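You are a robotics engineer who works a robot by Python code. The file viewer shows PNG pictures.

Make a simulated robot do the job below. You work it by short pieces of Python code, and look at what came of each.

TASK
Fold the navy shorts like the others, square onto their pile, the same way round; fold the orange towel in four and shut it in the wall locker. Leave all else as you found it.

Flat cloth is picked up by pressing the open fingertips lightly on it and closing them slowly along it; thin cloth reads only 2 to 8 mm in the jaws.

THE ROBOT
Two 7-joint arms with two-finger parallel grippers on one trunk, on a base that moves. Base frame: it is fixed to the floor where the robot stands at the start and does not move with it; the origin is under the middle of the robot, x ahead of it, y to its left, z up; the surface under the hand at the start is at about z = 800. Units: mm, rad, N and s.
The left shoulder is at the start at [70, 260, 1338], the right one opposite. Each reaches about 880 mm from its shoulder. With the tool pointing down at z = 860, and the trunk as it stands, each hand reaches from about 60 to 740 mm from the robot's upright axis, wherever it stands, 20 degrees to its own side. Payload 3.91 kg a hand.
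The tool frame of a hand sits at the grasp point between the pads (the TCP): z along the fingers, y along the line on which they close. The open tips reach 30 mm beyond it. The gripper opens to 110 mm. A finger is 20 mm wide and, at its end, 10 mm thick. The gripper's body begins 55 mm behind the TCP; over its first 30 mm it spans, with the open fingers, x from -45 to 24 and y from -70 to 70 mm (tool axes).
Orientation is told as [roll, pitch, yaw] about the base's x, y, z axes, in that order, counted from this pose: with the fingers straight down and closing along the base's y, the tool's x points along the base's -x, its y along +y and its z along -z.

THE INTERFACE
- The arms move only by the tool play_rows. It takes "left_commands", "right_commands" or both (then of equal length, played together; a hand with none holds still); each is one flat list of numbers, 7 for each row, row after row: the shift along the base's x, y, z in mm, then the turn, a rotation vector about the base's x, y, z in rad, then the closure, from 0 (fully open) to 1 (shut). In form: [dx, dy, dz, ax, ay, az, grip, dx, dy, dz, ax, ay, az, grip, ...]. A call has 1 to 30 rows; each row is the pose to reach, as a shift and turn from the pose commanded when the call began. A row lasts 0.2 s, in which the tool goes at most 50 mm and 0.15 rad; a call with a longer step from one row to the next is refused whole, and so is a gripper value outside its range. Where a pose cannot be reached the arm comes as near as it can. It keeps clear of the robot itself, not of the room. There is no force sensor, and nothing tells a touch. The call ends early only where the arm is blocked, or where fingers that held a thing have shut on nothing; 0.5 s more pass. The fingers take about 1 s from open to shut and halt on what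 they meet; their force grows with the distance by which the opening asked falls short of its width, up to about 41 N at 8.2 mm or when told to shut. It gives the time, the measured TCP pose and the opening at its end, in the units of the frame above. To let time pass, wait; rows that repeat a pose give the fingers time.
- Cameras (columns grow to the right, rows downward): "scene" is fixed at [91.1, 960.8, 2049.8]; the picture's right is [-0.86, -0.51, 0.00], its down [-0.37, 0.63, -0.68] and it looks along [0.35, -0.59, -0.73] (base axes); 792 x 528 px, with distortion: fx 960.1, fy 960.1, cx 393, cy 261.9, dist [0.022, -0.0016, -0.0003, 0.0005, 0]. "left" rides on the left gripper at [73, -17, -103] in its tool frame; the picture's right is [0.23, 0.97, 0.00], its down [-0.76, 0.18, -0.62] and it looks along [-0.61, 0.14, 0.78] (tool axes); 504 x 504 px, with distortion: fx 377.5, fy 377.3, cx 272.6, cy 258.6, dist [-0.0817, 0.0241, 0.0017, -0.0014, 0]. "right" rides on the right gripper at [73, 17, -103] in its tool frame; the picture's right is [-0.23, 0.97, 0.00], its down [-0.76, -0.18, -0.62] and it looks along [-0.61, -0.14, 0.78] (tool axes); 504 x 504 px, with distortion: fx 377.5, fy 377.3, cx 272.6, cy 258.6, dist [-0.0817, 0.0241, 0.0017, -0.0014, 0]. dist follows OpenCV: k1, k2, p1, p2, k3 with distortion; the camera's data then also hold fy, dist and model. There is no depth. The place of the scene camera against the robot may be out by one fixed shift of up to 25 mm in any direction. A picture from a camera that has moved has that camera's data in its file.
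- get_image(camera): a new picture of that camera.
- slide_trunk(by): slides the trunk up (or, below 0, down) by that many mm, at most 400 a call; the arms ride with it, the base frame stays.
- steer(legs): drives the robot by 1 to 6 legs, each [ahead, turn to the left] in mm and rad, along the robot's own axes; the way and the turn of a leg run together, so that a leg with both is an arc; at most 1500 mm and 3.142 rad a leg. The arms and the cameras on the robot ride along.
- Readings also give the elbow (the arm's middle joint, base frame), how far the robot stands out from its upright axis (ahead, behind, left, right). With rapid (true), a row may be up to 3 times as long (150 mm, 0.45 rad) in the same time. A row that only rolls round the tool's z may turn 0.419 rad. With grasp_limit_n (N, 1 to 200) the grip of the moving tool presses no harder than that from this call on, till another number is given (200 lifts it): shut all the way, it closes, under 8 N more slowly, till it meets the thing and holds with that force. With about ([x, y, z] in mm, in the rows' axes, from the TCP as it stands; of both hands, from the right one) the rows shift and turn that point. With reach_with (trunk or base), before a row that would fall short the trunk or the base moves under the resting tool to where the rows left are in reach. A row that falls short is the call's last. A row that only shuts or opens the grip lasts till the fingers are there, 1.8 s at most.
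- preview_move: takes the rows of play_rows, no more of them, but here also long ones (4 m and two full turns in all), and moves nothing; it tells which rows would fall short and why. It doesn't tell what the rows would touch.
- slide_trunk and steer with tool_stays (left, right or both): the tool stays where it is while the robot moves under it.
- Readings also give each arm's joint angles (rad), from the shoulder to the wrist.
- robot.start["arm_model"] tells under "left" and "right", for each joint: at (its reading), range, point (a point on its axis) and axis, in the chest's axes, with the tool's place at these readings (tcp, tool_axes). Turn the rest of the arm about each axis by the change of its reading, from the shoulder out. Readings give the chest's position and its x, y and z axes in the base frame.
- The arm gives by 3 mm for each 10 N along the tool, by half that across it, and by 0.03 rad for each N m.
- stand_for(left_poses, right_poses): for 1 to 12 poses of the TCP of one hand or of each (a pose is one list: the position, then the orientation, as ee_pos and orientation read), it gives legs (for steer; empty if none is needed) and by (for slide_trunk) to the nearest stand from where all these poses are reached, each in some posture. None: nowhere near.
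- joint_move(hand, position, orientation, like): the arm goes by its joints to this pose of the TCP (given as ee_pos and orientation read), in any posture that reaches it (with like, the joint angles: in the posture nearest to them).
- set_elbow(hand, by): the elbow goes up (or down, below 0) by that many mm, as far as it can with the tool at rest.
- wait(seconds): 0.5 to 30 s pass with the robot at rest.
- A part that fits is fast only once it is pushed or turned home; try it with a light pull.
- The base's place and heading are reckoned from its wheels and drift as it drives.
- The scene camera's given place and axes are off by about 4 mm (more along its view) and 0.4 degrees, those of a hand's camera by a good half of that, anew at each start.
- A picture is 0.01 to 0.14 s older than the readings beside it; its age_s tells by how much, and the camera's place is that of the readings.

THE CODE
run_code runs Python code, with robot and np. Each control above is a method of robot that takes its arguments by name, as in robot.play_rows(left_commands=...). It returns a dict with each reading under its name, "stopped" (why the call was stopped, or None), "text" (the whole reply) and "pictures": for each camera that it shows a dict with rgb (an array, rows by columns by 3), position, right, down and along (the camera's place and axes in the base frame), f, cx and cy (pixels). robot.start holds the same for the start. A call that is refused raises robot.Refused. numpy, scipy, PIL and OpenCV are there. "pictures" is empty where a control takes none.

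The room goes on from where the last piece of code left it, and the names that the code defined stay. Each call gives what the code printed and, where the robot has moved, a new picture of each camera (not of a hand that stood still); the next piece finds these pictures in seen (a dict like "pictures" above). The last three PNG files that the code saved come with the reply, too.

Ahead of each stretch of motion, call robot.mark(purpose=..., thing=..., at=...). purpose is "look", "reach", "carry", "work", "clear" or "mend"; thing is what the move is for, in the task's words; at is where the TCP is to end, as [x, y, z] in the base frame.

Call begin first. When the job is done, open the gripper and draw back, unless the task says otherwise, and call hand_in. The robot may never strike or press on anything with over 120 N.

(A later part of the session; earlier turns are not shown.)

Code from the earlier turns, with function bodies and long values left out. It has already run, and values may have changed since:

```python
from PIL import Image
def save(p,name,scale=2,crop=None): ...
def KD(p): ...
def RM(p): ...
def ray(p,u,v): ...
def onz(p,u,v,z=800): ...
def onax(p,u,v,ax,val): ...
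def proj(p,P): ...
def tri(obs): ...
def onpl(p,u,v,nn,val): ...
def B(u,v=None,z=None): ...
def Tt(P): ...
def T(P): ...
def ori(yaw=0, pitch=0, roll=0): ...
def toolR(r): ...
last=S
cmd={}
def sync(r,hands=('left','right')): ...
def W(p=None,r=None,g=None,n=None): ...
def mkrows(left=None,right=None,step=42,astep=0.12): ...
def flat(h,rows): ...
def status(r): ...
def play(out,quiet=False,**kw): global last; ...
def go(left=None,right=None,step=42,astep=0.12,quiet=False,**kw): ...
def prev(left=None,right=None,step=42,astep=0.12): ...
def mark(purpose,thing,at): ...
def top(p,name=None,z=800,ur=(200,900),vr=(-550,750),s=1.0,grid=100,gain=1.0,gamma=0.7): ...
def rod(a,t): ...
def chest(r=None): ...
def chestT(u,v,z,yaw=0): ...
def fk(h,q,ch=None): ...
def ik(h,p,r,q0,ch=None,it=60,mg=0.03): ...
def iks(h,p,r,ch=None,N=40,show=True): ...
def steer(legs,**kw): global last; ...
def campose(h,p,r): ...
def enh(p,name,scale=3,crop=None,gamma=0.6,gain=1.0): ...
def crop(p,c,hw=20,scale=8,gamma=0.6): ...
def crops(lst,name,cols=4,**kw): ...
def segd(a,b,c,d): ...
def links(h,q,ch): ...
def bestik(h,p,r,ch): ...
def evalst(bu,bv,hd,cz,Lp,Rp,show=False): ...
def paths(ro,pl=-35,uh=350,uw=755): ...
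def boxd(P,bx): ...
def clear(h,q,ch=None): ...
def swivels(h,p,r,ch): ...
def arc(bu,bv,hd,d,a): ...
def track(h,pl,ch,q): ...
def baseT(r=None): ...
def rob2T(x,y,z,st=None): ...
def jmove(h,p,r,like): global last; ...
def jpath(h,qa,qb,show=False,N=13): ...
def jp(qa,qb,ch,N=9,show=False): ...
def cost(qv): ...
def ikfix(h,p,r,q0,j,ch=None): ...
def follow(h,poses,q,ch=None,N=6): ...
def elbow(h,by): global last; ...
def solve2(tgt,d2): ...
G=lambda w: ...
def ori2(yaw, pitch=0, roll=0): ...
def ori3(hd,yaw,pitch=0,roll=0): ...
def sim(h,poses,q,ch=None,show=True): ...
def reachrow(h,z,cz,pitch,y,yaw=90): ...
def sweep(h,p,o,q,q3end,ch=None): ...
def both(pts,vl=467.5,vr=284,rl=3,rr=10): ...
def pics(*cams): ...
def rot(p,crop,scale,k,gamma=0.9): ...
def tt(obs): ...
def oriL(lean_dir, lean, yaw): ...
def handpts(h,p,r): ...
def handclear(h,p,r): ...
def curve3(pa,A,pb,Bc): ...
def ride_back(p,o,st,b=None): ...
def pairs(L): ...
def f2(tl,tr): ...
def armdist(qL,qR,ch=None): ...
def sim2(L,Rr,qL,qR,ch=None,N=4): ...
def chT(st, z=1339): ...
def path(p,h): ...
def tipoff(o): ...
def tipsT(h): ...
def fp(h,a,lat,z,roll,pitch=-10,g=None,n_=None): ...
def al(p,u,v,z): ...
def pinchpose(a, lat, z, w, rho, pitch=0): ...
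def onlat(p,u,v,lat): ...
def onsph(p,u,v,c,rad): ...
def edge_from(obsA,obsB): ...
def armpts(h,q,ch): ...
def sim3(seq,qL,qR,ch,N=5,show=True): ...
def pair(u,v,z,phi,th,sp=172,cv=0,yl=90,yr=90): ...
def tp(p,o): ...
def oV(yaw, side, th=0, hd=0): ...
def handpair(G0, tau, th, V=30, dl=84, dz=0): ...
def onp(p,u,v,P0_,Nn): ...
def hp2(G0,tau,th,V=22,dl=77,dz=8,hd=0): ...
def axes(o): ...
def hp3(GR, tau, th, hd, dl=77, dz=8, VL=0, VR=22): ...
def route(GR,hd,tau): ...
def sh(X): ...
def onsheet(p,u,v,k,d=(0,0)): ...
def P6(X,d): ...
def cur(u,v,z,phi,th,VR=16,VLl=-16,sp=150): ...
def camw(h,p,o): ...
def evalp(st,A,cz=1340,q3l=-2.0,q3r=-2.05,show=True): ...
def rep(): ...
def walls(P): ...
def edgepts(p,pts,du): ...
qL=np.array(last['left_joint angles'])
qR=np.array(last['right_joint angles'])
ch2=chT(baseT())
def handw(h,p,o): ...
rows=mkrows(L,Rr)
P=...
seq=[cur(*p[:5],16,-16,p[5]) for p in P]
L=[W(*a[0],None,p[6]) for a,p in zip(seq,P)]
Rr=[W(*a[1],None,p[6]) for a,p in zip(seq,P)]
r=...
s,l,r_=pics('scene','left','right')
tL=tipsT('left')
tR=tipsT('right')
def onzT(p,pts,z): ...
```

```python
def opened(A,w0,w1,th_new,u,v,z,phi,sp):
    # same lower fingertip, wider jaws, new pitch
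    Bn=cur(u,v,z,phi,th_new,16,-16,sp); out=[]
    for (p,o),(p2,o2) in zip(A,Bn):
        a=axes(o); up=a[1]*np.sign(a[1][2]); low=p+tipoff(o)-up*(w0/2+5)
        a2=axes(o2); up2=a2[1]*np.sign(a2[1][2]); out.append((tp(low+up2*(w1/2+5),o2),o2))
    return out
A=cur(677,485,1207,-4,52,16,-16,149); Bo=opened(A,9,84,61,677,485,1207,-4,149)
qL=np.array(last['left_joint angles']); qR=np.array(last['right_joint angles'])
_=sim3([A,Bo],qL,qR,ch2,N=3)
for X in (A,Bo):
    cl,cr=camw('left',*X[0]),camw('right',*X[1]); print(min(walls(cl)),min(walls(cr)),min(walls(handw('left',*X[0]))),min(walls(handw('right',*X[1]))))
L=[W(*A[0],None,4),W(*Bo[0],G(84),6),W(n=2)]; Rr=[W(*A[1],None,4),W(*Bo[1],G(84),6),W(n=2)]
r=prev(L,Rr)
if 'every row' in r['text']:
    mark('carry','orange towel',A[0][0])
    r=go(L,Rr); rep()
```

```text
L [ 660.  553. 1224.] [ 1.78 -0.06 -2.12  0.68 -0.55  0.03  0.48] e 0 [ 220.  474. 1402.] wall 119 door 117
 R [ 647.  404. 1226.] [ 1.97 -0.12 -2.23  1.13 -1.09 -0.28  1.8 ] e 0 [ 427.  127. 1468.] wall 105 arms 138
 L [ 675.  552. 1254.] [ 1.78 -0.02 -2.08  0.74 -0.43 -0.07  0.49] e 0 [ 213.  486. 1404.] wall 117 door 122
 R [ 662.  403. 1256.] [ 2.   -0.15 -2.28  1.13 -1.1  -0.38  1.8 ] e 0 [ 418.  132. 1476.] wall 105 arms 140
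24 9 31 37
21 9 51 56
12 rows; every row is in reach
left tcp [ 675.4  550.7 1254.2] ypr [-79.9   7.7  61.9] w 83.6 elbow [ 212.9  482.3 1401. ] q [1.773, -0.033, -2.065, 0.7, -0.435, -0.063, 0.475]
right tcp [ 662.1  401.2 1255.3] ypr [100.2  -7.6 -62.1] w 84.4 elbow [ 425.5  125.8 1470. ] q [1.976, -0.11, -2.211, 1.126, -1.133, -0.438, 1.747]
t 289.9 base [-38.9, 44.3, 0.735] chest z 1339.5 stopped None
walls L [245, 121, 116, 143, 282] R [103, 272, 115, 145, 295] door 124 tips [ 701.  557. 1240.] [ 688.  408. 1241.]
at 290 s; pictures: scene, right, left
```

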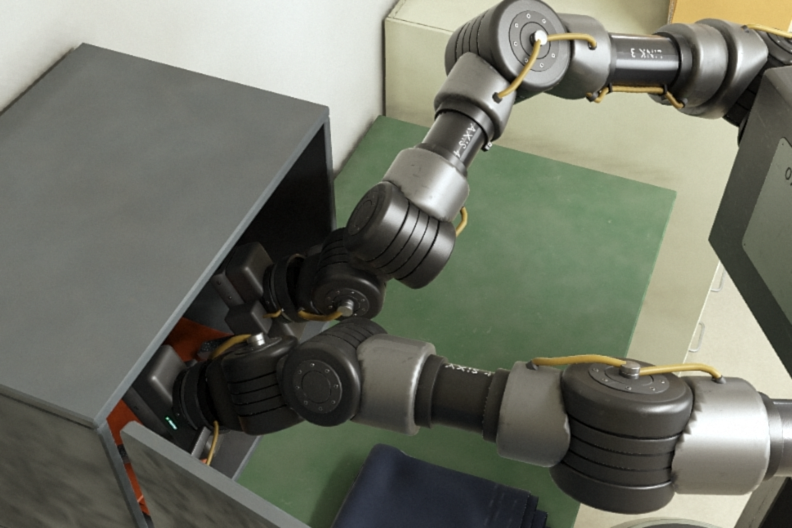

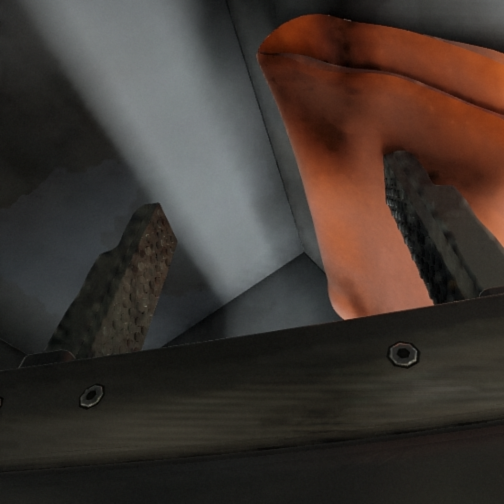

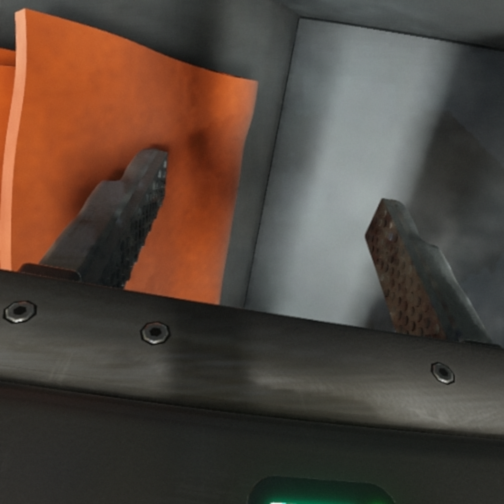

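```python
s,l,r_=pics('scene','left','right'); lF,rF=l,r_
print('L4',onzT(l,[(22,10),(20,100),(9,200),(5,268)],1194),'closed end',onzT(l,[(257,82),(240,170),(220,300)],1186))
print('right closed',onzT(r_,[(258,53),(300,165),(332,305)],1188))
qL=np.array(last['left_joint angles']); qR=np.array(last['right_joint angles'])
seq=[(( tp((640,552,1262),oV(-90,12,58,0)),oV(-90,12,58,0)),(tp((610,400,1272),oV(90,14,58,0)),oV(90,14,58,0))),
     ((tp((600,545,1262),oV(-90,8,48,0)),oV(-90,8,48,0)),(tp((500,330,1265),oV(90,18,48,0)),oV(90,18,48,0))),
     ((tp((595,545,1255),oV(-90,6,42,0)),oV(-90,6,42,0)),(tp((440,150,1120),oV(90,12,25,10)),oV(90,12,25,10)))]
_=sim3(seq,qL,qR,ch2,N=4)
for X in seq:
    cl,cr=camw('left',*X[0]),camw('right',*X[1]); print(min(walls(cl)),min(walls(cr)),round(cl[:,1].max()),min(walls(handw('left',*X[0]))),min(walls(handw('right',*X[1]))))
```

```text
L4 [[633.0, 605.0], [631.0, 584.0], [625.0, 557.0], [622.0, 537.0]] closed end [[774.0, 597.0], [771.0, 546.0], [771.0, 450.0]]
right closed [[782.0, 394.0], [766.0, 466.0], [774.0, 663.0]]
 L [ 615.  546. 1278.] [ 1.91  0.16 -2.01  1.13 -0.56 -0.2   0.59] e 0 [ 166.  535. 1452.] wall 114 door 115
 R [ 585.  393. 1287.] [ 2.1  -0.11 -2.08  1.37 -1.32 -0.39  1.92] e 0 [ 410.  116. 1513.] wall 103 arms 144
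 L [ 578.  541. 1282.] [ 1.98  0.2  -2.    1.18 -0.71 -0.02  0.59] e 0 [ 151.  540. 1477.] wall 114 door 111
 R [ 479.  321. 1284.] [ 2.23 -0.01 -1.94  1.92 -1.43 -0.27  2.35] e 0 [ 410.   71. 1563.] wall 133 arms 160
 L [ 575.  542. 1277.] [ 1.99  0.15 -2.02  1.07 -0.78  0.14  0.55] e 0 [ 161.  526. 1479.] wall 106 door 109
 R [ 429.  142. 1147.] [ 2.39  0.11 -2.54  2.48 -0.64 -0.41  2.37] e 8 [ 417.   10. 1598.] wall 185 arms 274
58 47 621 73 69
77 145 625 64 83
69 263 630 65 142
at 290 s; pictures: none, as the robot has not moved
```

```python
def pose(p,side,th,hd,yaw): 
    o=oV(yaw,side,th,hd); return tp(p,o),o
seq=[(pose((640,552,1262),12,60,0,-90),pose((612,400,1270),14,60,0,90)),
     (pose((570,540,1285),10,56,0,-90),pose((515,335,1255),16,50,0,90)),
     (pose((535,535,1290),8,52,0,-90),pose((490,190,1120),10,30,8,90)),
     (pose((520,535,1290),8,50,0,-90),pose((480,60,985),4,14,20,90))]
_=sim3(seq,qL,qR,ch2,N=4)
L=[W(*a[0],None,3) for a in seq]; Rr=[W(*a[1],None,3) for a in seq]
rows=mkrows(L,Rr)
for a,b in zip(rows['left'],rows['right']):
    cl,cr=camw('left',Tt(a[0]),a[1]),camw('right',Tt(b[0]),b[1]); print(min(walls(cl)),min(walls(cr)),min(walls(handw('right',Tt(b[0]),b[1]))),round(cl[:,1].max()),end=' | ')
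r=prev(L,Rr)
if 'every row' in r['text']:
    mark('clear','orange towel',seq[-1][0][0])
    r=go(L,Rr); rep()
```

```text
L [ 615.  546. 1277.] [ 1.9   0.18 -2.01  1.16 -0.52 -0.24  0.59] e 0 [ 163.  541. 1449.] wall 116 door 114
 R [ 587.  393. 1285.] [ 2.09 -0.12 -2.1   1.38 -1.32 -0.42  1.94] e 0 [ 408.  120. 1510.] wall 103 arms 144
 L [ 546.  535. 1302.] [ 2.02  0.33 -1.98  1.47 -0.66 -0.26  0.68] e 0 [ 112.  572. 1488.] wall 125 door 112
 R [ 493.  327. 1274.] [ 2.21 -0.04 -1.99  1.86 -1.43 -0.29  2.33] e 0 [ 407.   84. 1554.] wall 133 arms 159
 L [ 512.  531. 1308.] [ 2.08  0.38 -1.97  1.56 -0.73 -0.19  0.71] e 0 [  89.  582. 1504.] wall 152 door 118
 R [ 476.  183. 1146.] [ 2.04  0.31 -2.03  2.31 -1.31 -0.36  2.36] e 0 [ 504.  -14. 1492.] wall 167 arms 252
 L [ 497.  531. 1309.] [ 2.1   0.4  -1.97  1.6  -0.77 -0.17  0.73] e 0 [  81.  583. 1510.] wall 171 door 126
 R [ 474.   56. 1014.] [ 1.75  0.72 -2.15  2.34 -1.12 -0.47  1.75] e 0 [ 551. -151. 1375.] wall 197 arms 396
31 13 71 624 | 43 29 69 623 | 60 46 74 621 | 81 76 74 619 | 104 111 71 616 | 120 133 74 614 | 128 144 72 614 | 135 159 74 614 | 140 174 84 614 | 144 190 82 614 | 147 207 85 615 | 150 224 96 615 | 153 241 111 615 | 156 259 129 615 | 157 277 152 615 | 158 297 176 615 | 16 rows; every row is in reach
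left tcp [ 498.7  528.9 1309.1] ypr [-83.8   5.3  50.4] w 83.6 elbow [  81.6  579.3 1512. ] q [2.105, 0.38, -1.983, 1.585, -0.754, -0.164, 0.733]
right tcp [ 474.8   54.2 1013.8] ypr [111.   -3.9 -14.3] w 84.4 elbow [ 546.8 -151.6 1383. ] q [1.778, 0.724, -2.199, 2.332, -1.07, -0.468, 1.728]
t 294.3 base [-38.9, 44.3, 0.735] chest z 1338.5 stopped None
walls L [293, 215, 177, 278, 445] R [252, 621, 305, 252, 451] door 129 tips [ 521.  533. 1290.] [481.  59. 985.]
at 294 s; pictures: scene, right, left
```

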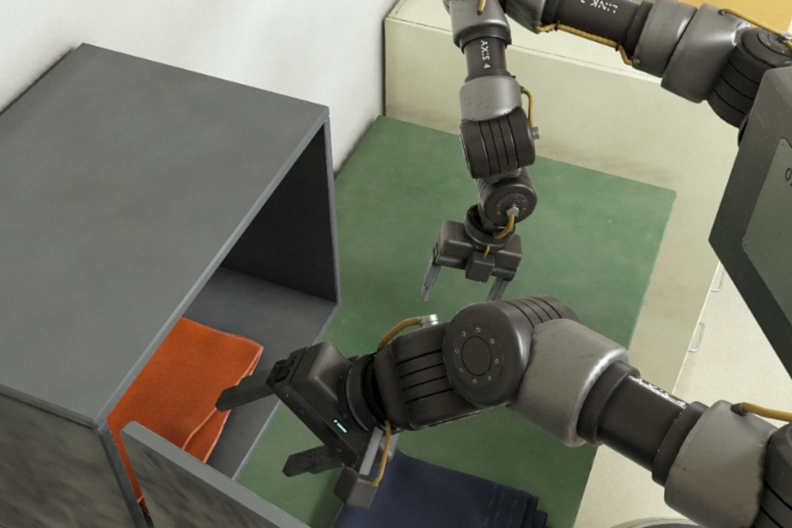

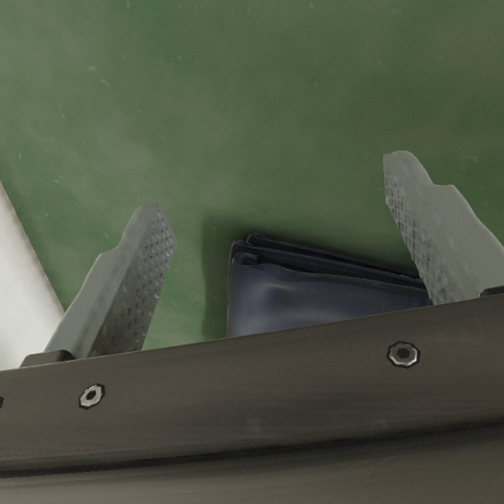

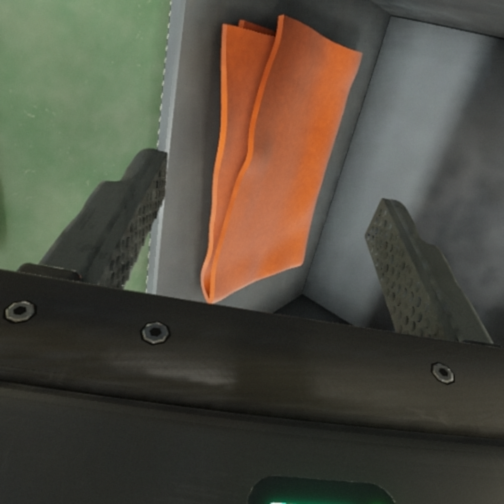

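```python
s,l=pics('scene','left'); lG=l
a=top(l,None,1190,(540,830),(330,650),2.4,20); b=top(s,None,1190,(540,830),(330,650),2.4,20)
Image.fromarray(np.hstack([a,b])).save('t.png'); enh(l,'l.png',3.5,(170,0,400,320),0.7)
for nm,a_,b_ in (('L4',(22,10),(281,16)),('closed',(257,82),(361,54))):
    print(nm,tt([(lF,*a_),(l,*b_)]))
print('L3',onzT(l,[(222,26)],1185),'L2',onzT(l,[(239,22)],1180),'right',onzT(l,[(208,301)],1200),onzT(l,[(303,264)],1190))
```

```text
L4 ([637.8, 605.6, 1186.3], [0.2, 0.2])
closed ([762.9, 597.8, 1191.6], [0.6, 0.6])
L3 [[585.0, 590.0]] L2 [[605.0, 595.0]] right [[600.0, 386.0]] [[779.0, 356.0]]
at 294 s; pictures: t.png, l.png
```

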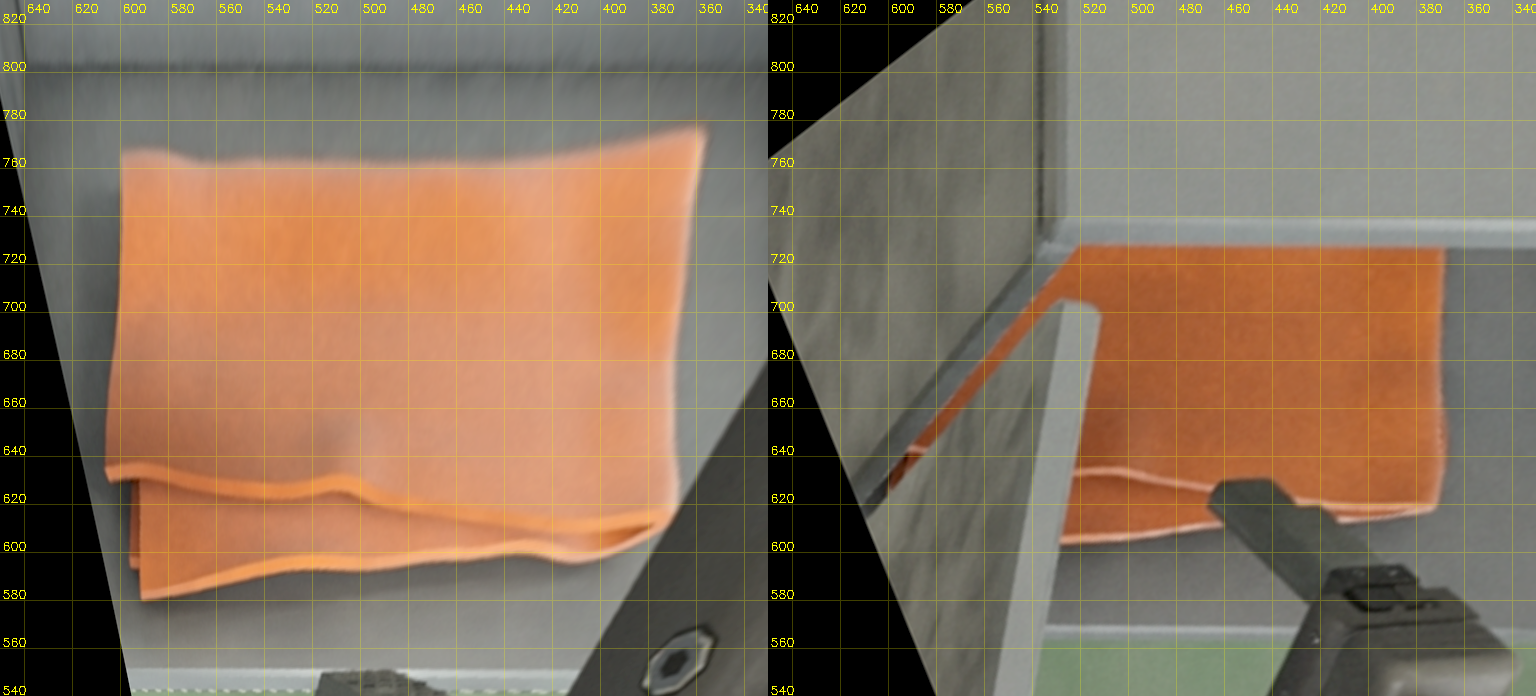

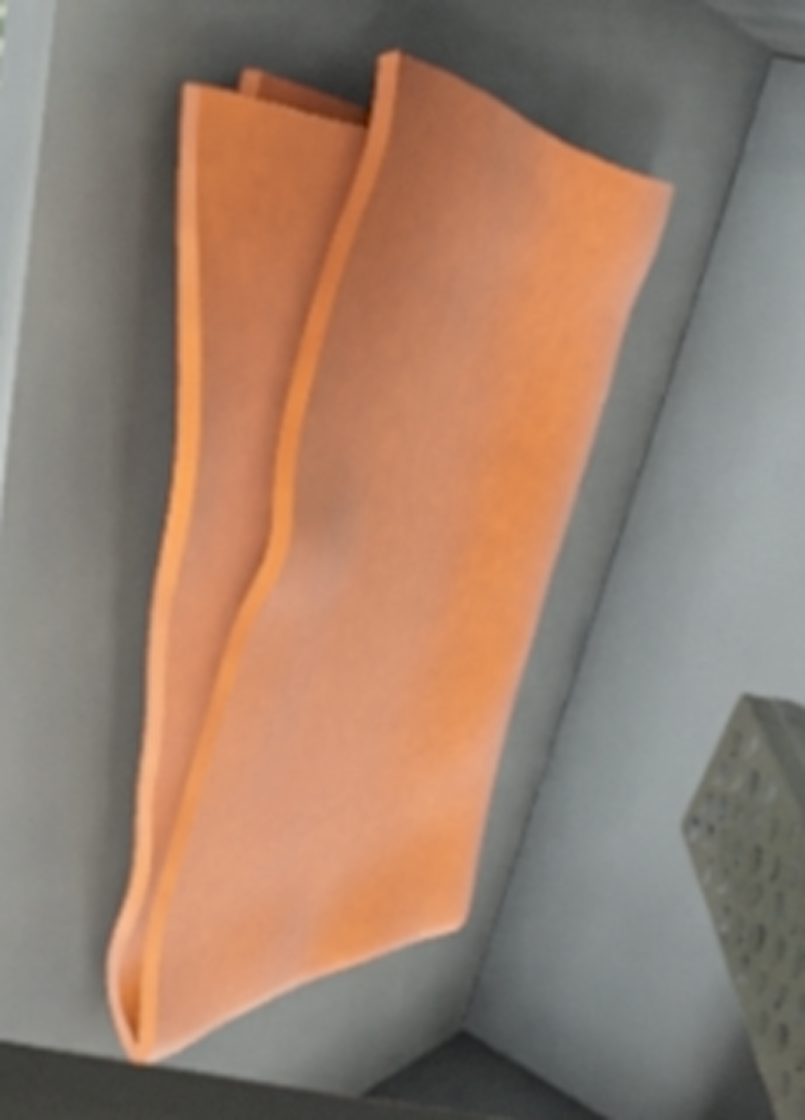

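```python
qL=np.array(last['left_joint angles']); ch2=chT(baseT())
seq=[pose((610,560,1240),14,47,0,-90),pose((660,572,1212),16,46,0,-90),pose((662,572,1197),16,46,0,-90)]
q=qL
for p,o in seq:
    q,e=follow('left',[(p,o)],q,ch2); print(np.round(q,2),round(e),walls(armpts('left',q,ch2)),min(walls(camw('left',p,o))),min(walls(handw('left',p,o))),clear('left',q,ch2)[1])
L=[W(*seq[0],0.7,4),W(*seq[1],1.0,3),W(*seq[2],1.0,3)]
r=prev(L)
if 'every row' in r['text']:
    mark('reach','orange towel',seq[-1][0])
    r=go(L); rep(); print('dev',np.round(Tt(last['left_ee_pos'])-seq[-1][0],1))
```

```text
[ 1.96  0.13 -2.06  1.11 -0.73 -0.07  0.62] 0 [259, 143, 120, 189, 348] 70 80 101
[ 1.83 -0.08 -2.14  0.67 -0.69  0.1   0.52] 0 [240, 118, 103, 149, 295] 27 47 110
[ 1.8  -0.08 -2.15  0.65 -0.68  0.09  0.51] 0 [240, 118, 113, 134, 293] 26 32 111
10 rows; every row is in reach
left tcp [ 641.4  562.3 1217.3] ypr [-78.3  11.   47.3] w 0.0 elbow [ 222.1  461.8 1406. ] q [1.792, -0.093, -2.135, 0.623, -0.682, 0.084, 0.494]
right tcp [ 475.    53.8 1013.7] ypr [111.   -4.  -14.4] w 84.4 elbow [ 546.8 -151.6 1383. ] q [1.773, 0.724, -2.201, 2.328, -1.068, -0.473, 1.724]
t 297.3 base [-38.9, 44.3, 0.735] chest z 1340.4 stopped None
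walls L [239, 119, 113, 135, 294] R [252, 621, 306, 253, 450] door 111 tips [ 662.  571. 1197.] [481.  58. 985.]
dev [ 0.1 -1.4  0.3]
at 297 s; pictures: scene, left
```

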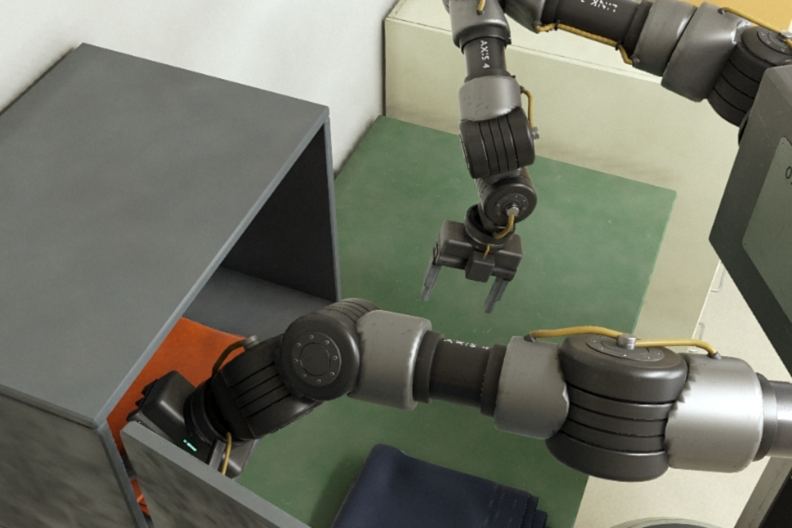

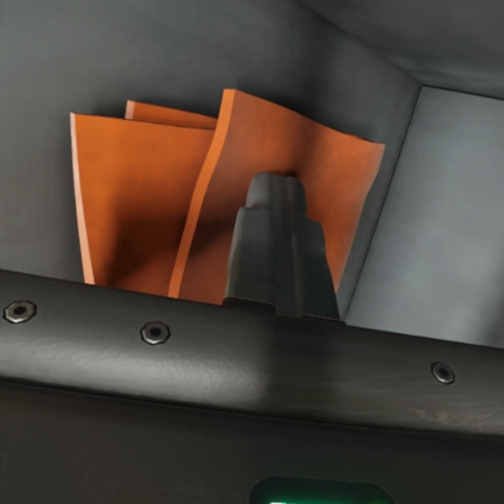

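```python
lH=pics('left')[0]
for nm,a_,b_ in (('L4',(281,16),(229,89)),('L3',(223,25),(73,113)),('L2',(241,20),(130,101)),('closed',(361,54),(384,145))): print(nm,tt([(lG,*a_),(lH,*b_)]))
a=pose((660,572,1194),16,46,0,-90); b=pose((645,572,1194),16,46,0,-90)
mark('work','orange towel',b[0])
r=go([W(*a,None,2),W(*b,None,3)],quiet=True); print('dev',np.round(Tt(last['left_ee_pos'])-b[0],1))
lI=pics('left')[0]
Image.fromarray(np.hstack([top(lH,None,1186,(560,800),(480,640),3.5,20),top(lI,None,1186,(560,800),(480,640),3.5,20)])).save('t.png')
```

```text
L4 ([645.7, 606.4, 1180.1], [0.4, 0.4])
L3 ([591.0, 591.2, 1179.9], [0.5, 0.5])
L2 ([608.8, 596.6, 1177.5], [0.2, 0.2])
closed ([748.5, 598.2, 1198.7], [0.6, 0.6])
dev [-0.3 -1.7  1. ]
at 299 s; pictures: scene, left, t.png
```

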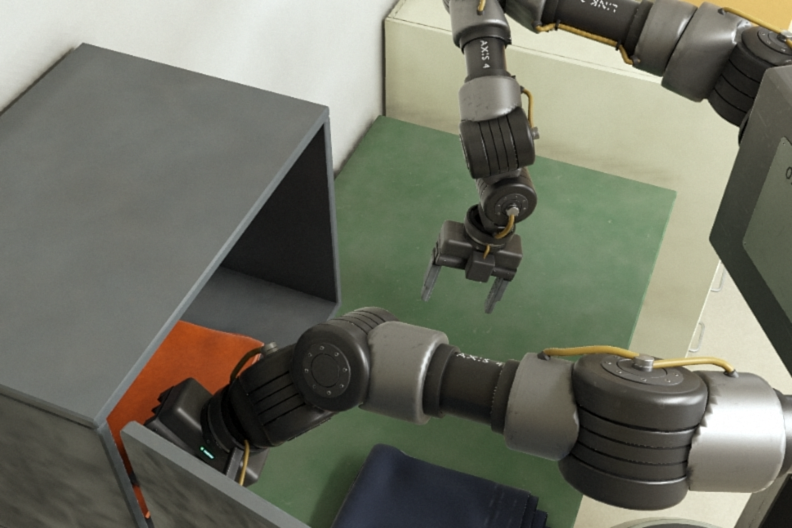

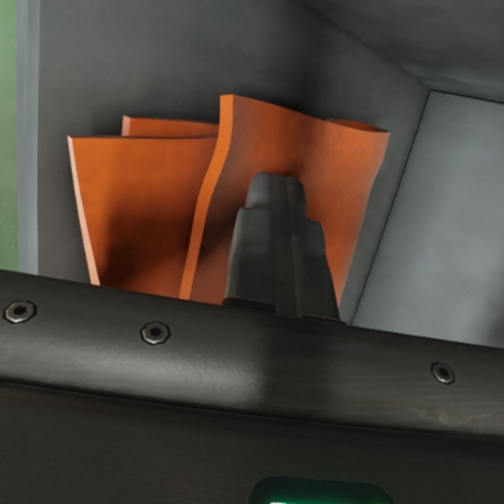

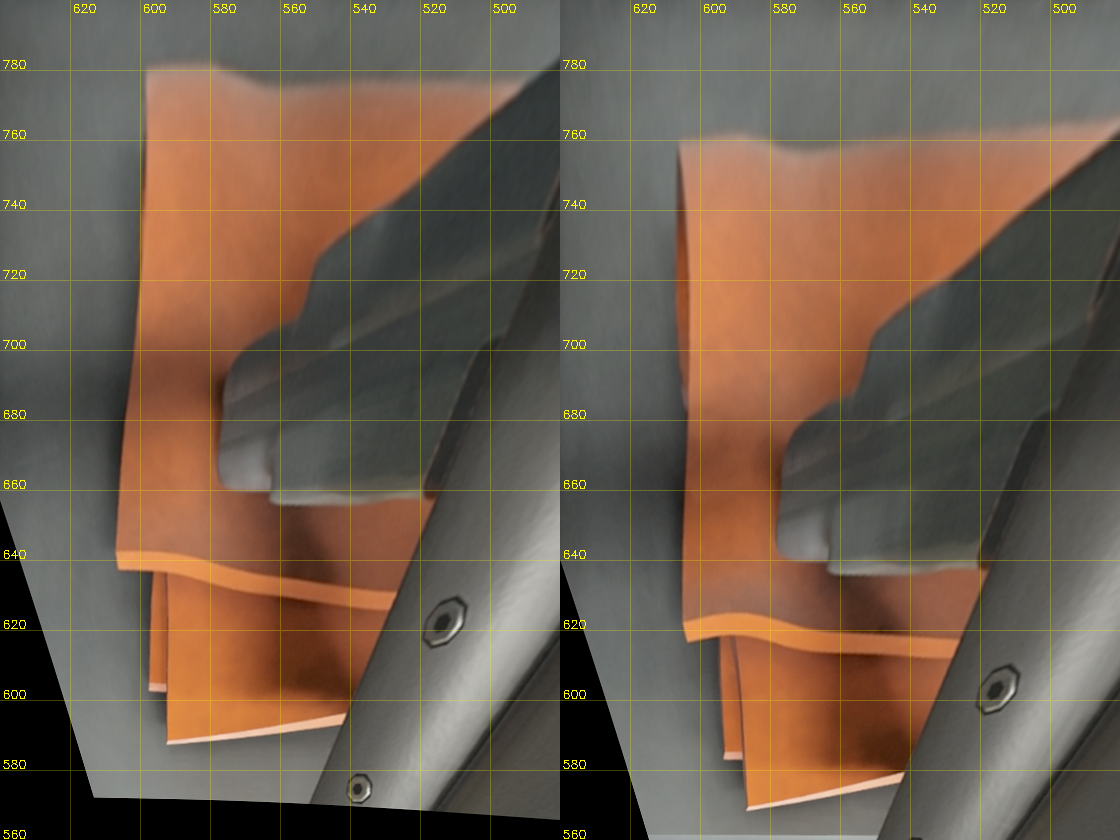

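```python
import inspect
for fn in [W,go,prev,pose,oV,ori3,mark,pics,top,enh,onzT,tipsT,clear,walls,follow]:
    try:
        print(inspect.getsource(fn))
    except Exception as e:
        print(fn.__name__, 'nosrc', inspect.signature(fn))
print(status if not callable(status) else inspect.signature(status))
print(tipsT('left'))
```

```text
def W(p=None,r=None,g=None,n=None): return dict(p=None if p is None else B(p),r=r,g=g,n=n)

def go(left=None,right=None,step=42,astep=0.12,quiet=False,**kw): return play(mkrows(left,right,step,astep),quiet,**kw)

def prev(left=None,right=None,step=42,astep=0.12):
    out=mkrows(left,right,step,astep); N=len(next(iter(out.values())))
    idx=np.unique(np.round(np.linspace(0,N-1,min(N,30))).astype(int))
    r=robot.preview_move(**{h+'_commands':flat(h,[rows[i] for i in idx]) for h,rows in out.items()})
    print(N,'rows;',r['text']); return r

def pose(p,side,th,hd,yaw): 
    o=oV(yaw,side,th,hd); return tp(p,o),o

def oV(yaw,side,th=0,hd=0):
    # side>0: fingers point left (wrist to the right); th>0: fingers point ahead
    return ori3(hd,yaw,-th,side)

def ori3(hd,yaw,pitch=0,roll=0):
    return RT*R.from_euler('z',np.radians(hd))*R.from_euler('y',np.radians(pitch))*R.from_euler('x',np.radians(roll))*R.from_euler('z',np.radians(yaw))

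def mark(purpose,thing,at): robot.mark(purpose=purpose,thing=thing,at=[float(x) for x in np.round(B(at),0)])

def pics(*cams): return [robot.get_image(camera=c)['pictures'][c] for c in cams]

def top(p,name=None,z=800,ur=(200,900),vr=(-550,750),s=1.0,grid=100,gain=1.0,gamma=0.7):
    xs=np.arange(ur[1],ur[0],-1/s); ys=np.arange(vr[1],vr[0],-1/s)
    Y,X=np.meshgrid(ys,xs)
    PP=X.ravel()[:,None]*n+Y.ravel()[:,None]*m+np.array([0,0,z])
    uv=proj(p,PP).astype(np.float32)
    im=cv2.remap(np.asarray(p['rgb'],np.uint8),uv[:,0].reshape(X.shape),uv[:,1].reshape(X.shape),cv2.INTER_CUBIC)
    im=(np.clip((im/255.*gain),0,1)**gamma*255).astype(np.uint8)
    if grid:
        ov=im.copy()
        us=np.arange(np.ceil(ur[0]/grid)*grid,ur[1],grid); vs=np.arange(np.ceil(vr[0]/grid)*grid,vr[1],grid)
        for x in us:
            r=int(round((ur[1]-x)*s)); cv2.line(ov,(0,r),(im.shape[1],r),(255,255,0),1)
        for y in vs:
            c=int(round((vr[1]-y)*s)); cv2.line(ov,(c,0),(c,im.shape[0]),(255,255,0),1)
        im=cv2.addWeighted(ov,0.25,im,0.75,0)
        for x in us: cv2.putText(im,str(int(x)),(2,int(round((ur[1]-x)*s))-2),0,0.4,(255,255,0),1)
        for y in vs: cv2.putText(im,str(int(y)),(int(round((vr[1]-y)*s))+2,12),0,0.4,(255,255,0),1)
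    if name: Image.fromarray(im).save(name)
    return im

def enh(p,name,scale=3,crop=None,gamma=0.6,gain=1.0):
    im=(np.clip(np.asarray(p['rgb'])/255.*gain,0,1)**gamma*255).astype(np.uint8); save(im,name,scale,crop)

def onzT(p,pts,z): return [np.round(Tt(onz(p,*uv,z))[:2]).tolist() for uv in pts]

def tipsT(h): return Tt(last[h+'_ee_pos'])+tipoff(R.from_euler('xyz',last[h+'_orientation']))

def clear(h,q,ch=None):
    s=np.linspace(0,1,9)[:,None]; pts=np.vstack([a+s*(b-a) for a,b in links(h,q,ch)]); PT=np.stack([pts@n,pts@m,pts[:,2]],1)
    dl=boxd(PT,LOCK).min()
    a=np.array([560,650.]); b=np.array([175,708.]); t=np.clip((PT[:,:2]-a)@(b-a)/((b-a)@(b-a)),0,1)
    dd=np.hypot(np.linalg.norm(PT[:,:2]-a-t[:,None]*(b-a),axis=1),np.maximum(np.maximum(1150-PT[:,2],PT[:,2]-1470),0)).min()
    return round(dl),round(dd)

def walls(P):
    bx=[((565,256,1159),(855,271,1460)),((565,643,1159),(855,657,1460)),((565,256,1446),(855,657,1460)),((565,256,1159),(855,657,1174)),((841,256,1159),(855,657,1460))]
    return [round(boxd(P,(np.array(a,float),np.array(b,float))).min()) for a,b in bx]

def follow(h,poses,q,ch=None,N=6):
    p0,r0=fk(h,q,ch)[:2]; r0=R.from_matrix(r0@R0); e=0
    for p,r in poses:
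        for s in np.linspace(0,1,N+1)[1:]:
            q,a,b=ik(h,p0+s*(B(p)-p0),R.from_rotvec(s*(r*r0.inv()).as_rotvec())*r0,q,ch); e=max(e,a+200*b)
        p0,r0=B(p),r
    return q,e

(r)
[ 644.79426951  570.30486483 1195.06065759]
at 299 s; pictures: none, as the robot has not moved
```

```python
ps,pl,pr=pics('scene','left','right')
enh(ps,'s.png',2,None,0.8); enh(pl,'l.png',2,None,0.7); enh(pr,'r.png',2,None,0.7)
print(np.round(Tt(pl['position'])), cmd)
```

```text
[ 526.  604. 1285.] {'left': [array([ 536.24994267,  648.01526971, 1214.0324545 ]), Rotation.from_matrix(array([[ 0.33509122,  0.68736856, -0.64438989],
                            [-0.92252461,  0.10037288, -0.37265752],
                            [-0.1914738 ,  0.7193398 ,  0.66774848]])), np.float64(1.0)], 'right': [array([ 460.91150065,  123.45102177, 1014.03796404]), Rotation.from_matrix(array([[-0.48791177, -0.85426008, -0.17939295],
                            [ 0.87026486, -0.46012338, -0.17585663],
                            [ 0.06768441, -0.2419219 ,  0.96793213]])), np.float64(0.23636363636363633)]}
at 299 s; pictures: s.png, l.png, r.png
```

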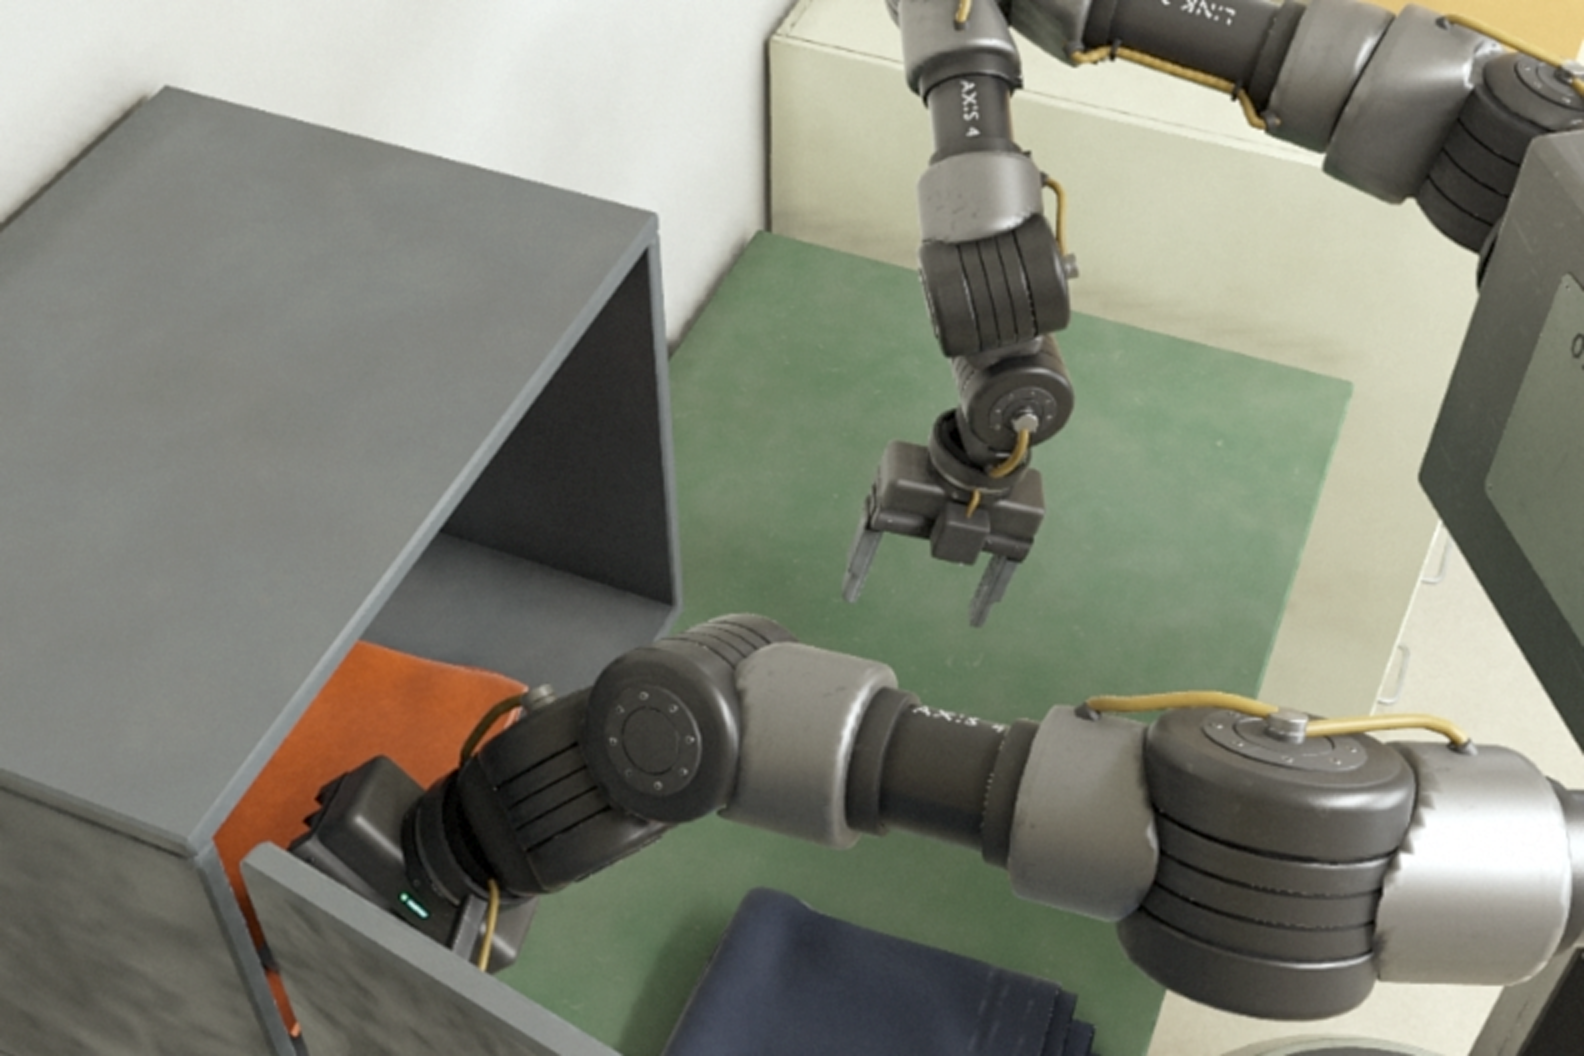

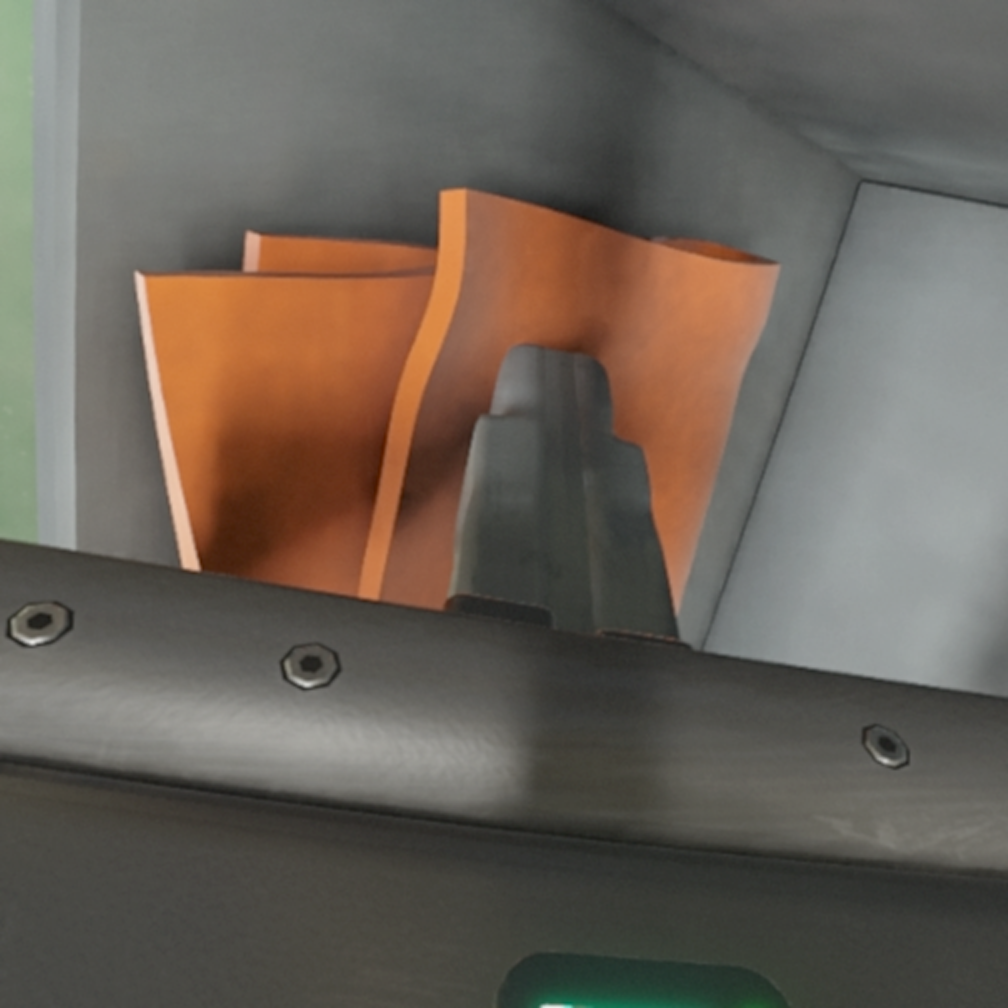

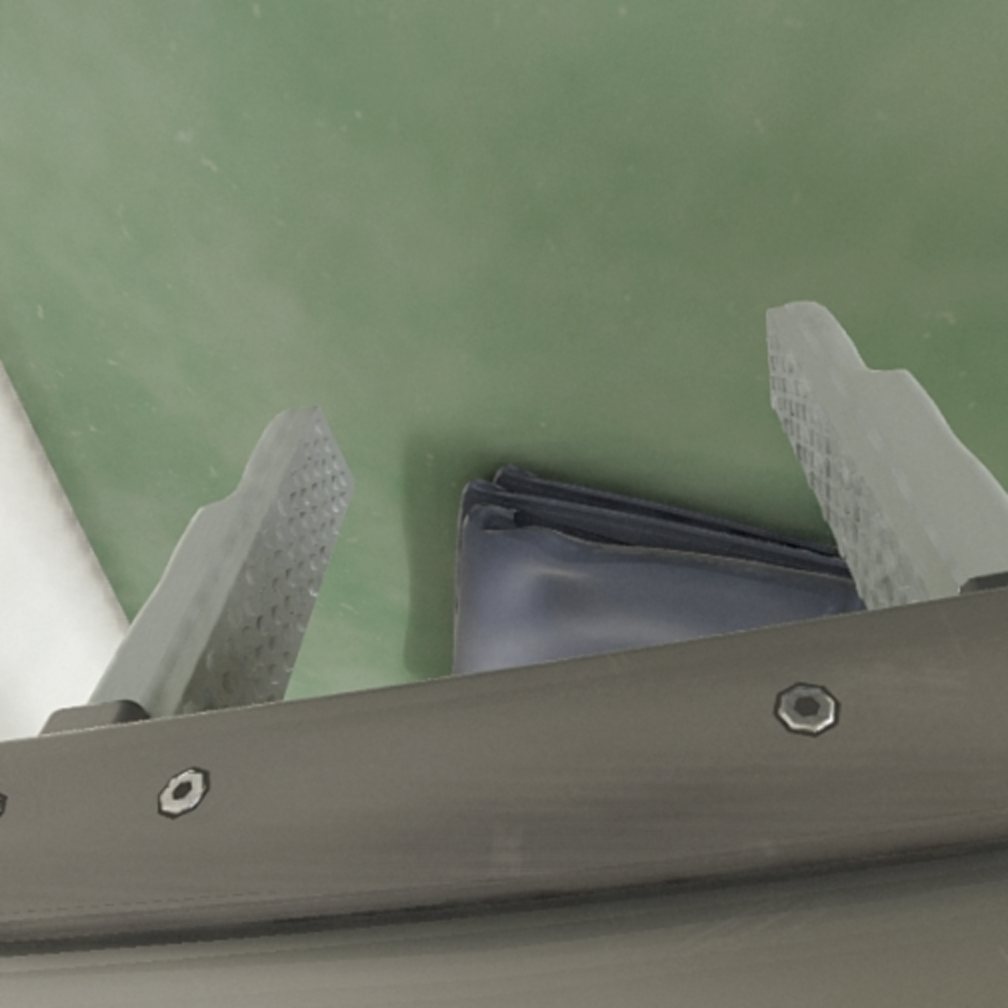

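```python
h=lambda L:[(a/2,b/2) for a,b in L]
print('L3 left edge',onzT(pl,h([(147,274),(290,277),(435,276)]),1189))
print('L3 front edge',onzT(pl,h([(147,274),(170,420),(198,568)]),1189))
print('L2 left edge',onzT(pl,h([(259,233),(350,238),(435,248)]),1184))
for z in (1196,1202,1208): print('L4 left edge',z,onzT(pl,h([(467,188),(560,214),(650,239),(720,257),(779,265)]),z))
for z in (1196,1202,1208): print('L4 front edge',z,onzT(pl,h([(467,188),(463,280),(425,375),(400,480),(380,598)]),z))
print('L1 left edge',onzT(pl,h([(655,238),(700,240),(750,252)]),1179))
print('floor front',onzT(pl,h([(78,10),(76,540)]),1174))
print('floor/left wall',onzT(pl,h([(600,5),(860,180)]),1174),'back',onzT(pl,h([(700,648)]),1174))
print('scene right end',onzT(ps,h([(527,688),(495,674),(430,658),(360,641),(512,725)]),1190))
print('scene floor corner',onzT(ps,h([(678,606),(655,640)]),1174))
top(pl,'t.png',1190,(540,850),(480,660),3,20)
enh(ps,'s.png',5,(150,290,300,420),0.8)
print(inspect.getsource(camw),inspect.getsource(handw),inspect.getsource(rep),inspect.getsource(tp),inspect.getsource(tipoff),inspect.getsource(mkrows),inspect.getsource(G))
```

```text
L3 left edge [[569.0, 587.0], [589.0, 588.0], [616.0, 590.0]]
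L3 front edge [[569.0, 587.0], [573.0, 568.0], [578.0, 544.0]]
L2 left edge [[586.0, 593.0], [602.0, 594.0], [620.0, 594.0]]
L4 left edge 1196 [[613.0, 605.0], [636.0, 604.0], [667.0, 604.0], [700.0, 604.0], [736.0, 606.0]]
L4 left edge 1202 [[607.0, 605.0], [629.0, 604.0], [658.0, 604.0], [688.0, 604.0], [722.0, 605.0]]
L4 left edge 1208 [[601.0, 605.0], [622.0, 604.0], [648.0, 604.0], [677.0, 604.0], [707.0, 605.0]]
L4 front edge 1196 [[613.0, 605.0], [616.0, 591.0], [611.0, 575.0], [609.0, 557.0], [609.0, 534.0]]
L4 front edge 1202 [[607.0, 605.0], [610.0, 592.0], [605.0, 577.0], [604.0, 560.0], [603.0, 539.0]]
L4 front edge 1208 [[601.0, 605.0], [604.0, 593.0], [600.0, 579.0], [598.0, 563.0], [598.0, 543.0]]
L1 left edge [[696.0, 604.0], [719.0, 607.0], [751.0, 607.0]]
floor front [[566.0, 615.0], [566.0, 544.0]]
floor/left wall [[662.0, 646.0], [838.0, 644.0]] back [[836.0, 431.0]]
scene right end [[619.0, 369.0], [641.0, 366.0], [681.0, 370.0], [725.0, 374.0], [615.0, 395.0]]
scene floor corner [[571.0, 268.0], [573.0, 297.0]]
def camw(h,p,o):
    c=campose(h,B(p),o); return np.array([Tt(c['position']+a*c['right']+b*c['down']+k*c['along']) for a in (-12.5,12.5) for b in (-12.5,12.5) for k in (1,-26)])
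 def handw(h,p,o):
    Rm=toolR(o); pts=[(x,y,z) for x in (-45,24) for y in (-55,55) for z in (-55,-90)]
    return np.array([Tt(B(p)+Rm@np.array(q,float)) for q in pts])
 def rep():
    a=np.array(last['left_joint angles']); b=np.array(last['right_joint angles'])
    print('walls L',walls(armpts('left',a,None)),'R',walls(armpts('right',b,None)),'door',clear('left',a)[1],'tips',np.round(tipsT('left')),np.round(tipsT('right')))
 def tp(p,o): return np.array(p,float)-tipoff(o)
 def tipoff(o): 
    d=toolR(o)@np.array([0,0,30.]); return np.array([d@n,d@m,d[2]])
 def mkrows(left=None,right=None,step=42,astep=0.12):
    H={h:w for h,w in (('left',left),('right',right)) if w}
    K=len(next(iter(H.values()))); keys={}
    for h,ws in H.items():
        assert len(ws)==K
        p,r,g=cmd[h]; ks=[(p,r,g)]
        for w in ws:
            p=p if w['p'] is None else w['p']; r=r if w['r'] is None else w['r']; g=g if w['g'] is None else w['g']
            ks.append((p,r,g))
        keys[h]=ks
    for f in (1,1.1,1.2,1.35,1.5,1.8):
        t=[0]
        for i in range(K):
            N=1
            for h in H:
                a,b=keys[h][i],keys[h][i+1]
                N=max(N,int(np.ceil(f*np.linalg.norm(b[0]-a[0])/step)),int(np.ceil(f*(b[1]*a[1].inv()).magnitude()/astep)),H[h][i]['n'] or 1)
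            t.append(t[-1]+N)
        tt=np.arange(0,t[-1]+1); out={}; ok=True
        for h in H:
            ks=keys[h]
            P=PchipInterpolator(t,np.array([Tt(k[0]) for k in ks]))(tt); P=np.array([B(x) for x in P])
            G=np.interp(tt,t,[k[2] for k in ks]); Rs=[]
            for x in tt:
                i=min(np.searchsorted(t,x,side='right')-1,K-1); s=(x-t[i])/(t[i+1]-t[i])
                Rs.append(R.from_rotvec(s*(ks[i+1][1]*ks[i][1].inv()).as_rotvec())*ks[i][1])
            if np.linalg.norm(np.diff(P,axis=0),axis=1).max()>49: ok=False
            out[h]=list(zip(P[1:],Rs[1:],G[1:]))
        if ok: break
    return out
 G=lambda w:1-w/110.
at 299 s; pictures: t.png, s.png
```

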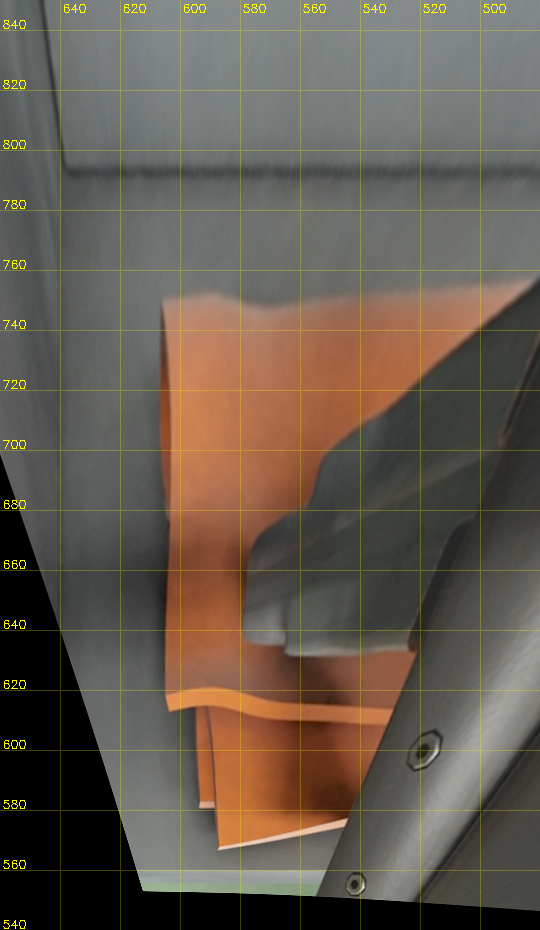

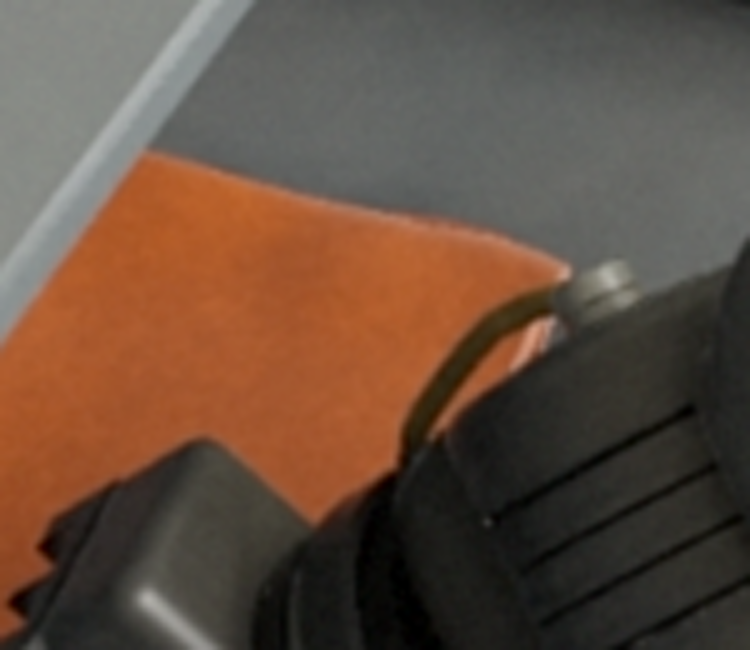

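```python
r=prev(left=[W(*pose((687,562,1194),16,49,0,-90),1,5)])
q0=np.array(last['left_joint angles'])
p1=pose((687,562,1194),16,49,0,-90)
q1,e=follow('left',[p1],q0); print(np.round(q1,2),e,walls(armpts('left',q1,None)),walls(camw('left',*p1)),walls(handw('left',*p1)))
for yaw in (0,180):
  for hd,th in ((25,52),(35,52),(45,52),(35,58)):
    p2=pose((668,585,1196),0,th,hd,yaw)
    q2,e=follow('left',[pose((670,560,1215),10,50,10,-90),p2],q1)
    print(yaw,hd,th,np.round(q2,2),round(e,1),walls(armpts('left',q2,None)),walls(camw('left',*p2)),walls(handw('left',*p2)),np.round(camw('left',*p2).mean(0)))
print([ (j['range']) for j in robot.start['arm_model']['left']['joints']] if 'joints' in robot.start['arm_model']['left'] else robot.start['arm_model']['left'].keys())
```

```text
5 rows; every row is in reach
[ 1.71 -0.21 -2.18  0.37 -0.63  0.17  0.47] 0.12067528082004883 [219, 127, 114, 124, 274] [310, 27, 141, 89, 266] [215, 81, 130, 24, 170]
0 25 52 [ 1.6  -0.05 -1.41  0.51 -0.78 -0.4   1.73] 0.3 [247, 114, 124, 124, 291] [213, 128, 212, 40, 293] [218, 25, 141, 55, 185] [ 529.  499. 1220.]
0 35 52 [ 1.61 -0.16 -1.39  0.34 -0.78 -0.51  1.8 ] 0.3 [218, 133, 114, 124, 280] [187, 148, 211, 36, 275] [206, 35, 141, 55, 174] [ 546.  477. 1220.]
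0 45 52 [ 1.57 -0.28 -1.02  0.14 -0.5  -0.81  1.43] 0.3 [192, 150, 114, 124, 265] [167, 166, 211, 32, 255] [198, 47, 141, 55, 162] [ 567.  457. 1220.]
0 35 58 [ 1.55 -0.04 -1.39  0.65 -0.69 -0.68  1.85] 0.3 [213, 139, 138, 110, 288] [186, 150, 227, 21, 276] [203, 41, 148, 47, 181] [ 545.  476. 1203.]
180 25 52 [ 1.85 -0.15 -2.54  0.69 -0.45  0.15 -0.42] 0.3 [237, 114, 125, 124, 291] [287, 50, 81, 155, 217] [212, 30, 157, 39, 197] [ 603.  575. 1347.]
180 35 52 [ 1.79 -0.26 -2.54  0.5  -0.64  0.17 -0.36] 0.3 [195, 133, 116, 124, 280] [275, 61, 81, 155, 215] [199, 43, 157, 39, 184] [ 606.  564. 1347.]
180 45 52 [ 1.66 -0.37 -2.54  0.13 -0.84  0.25 -0.42] 22.5 [174, 133, 115, 123, 285] [264, 71, 81, 155, 210] [189, 56, 157, 39, 171] [ 610.  554. 1347.]
180 35 58 [ 1.83 -0.22 -2.54  0.7  -0.59 -0.04 -0.28] 0.3 [199, 139, 135, 110, 288] [266, 69, 87, 147, 227] [197, 47, 166, 29, 190] [ 593.  555. 1340.]
dict_keys(['at', 'range', 'point', 'axis', 'slides', 'tcp', 'tool_axes'])
at 299 s; pictures: scene
```

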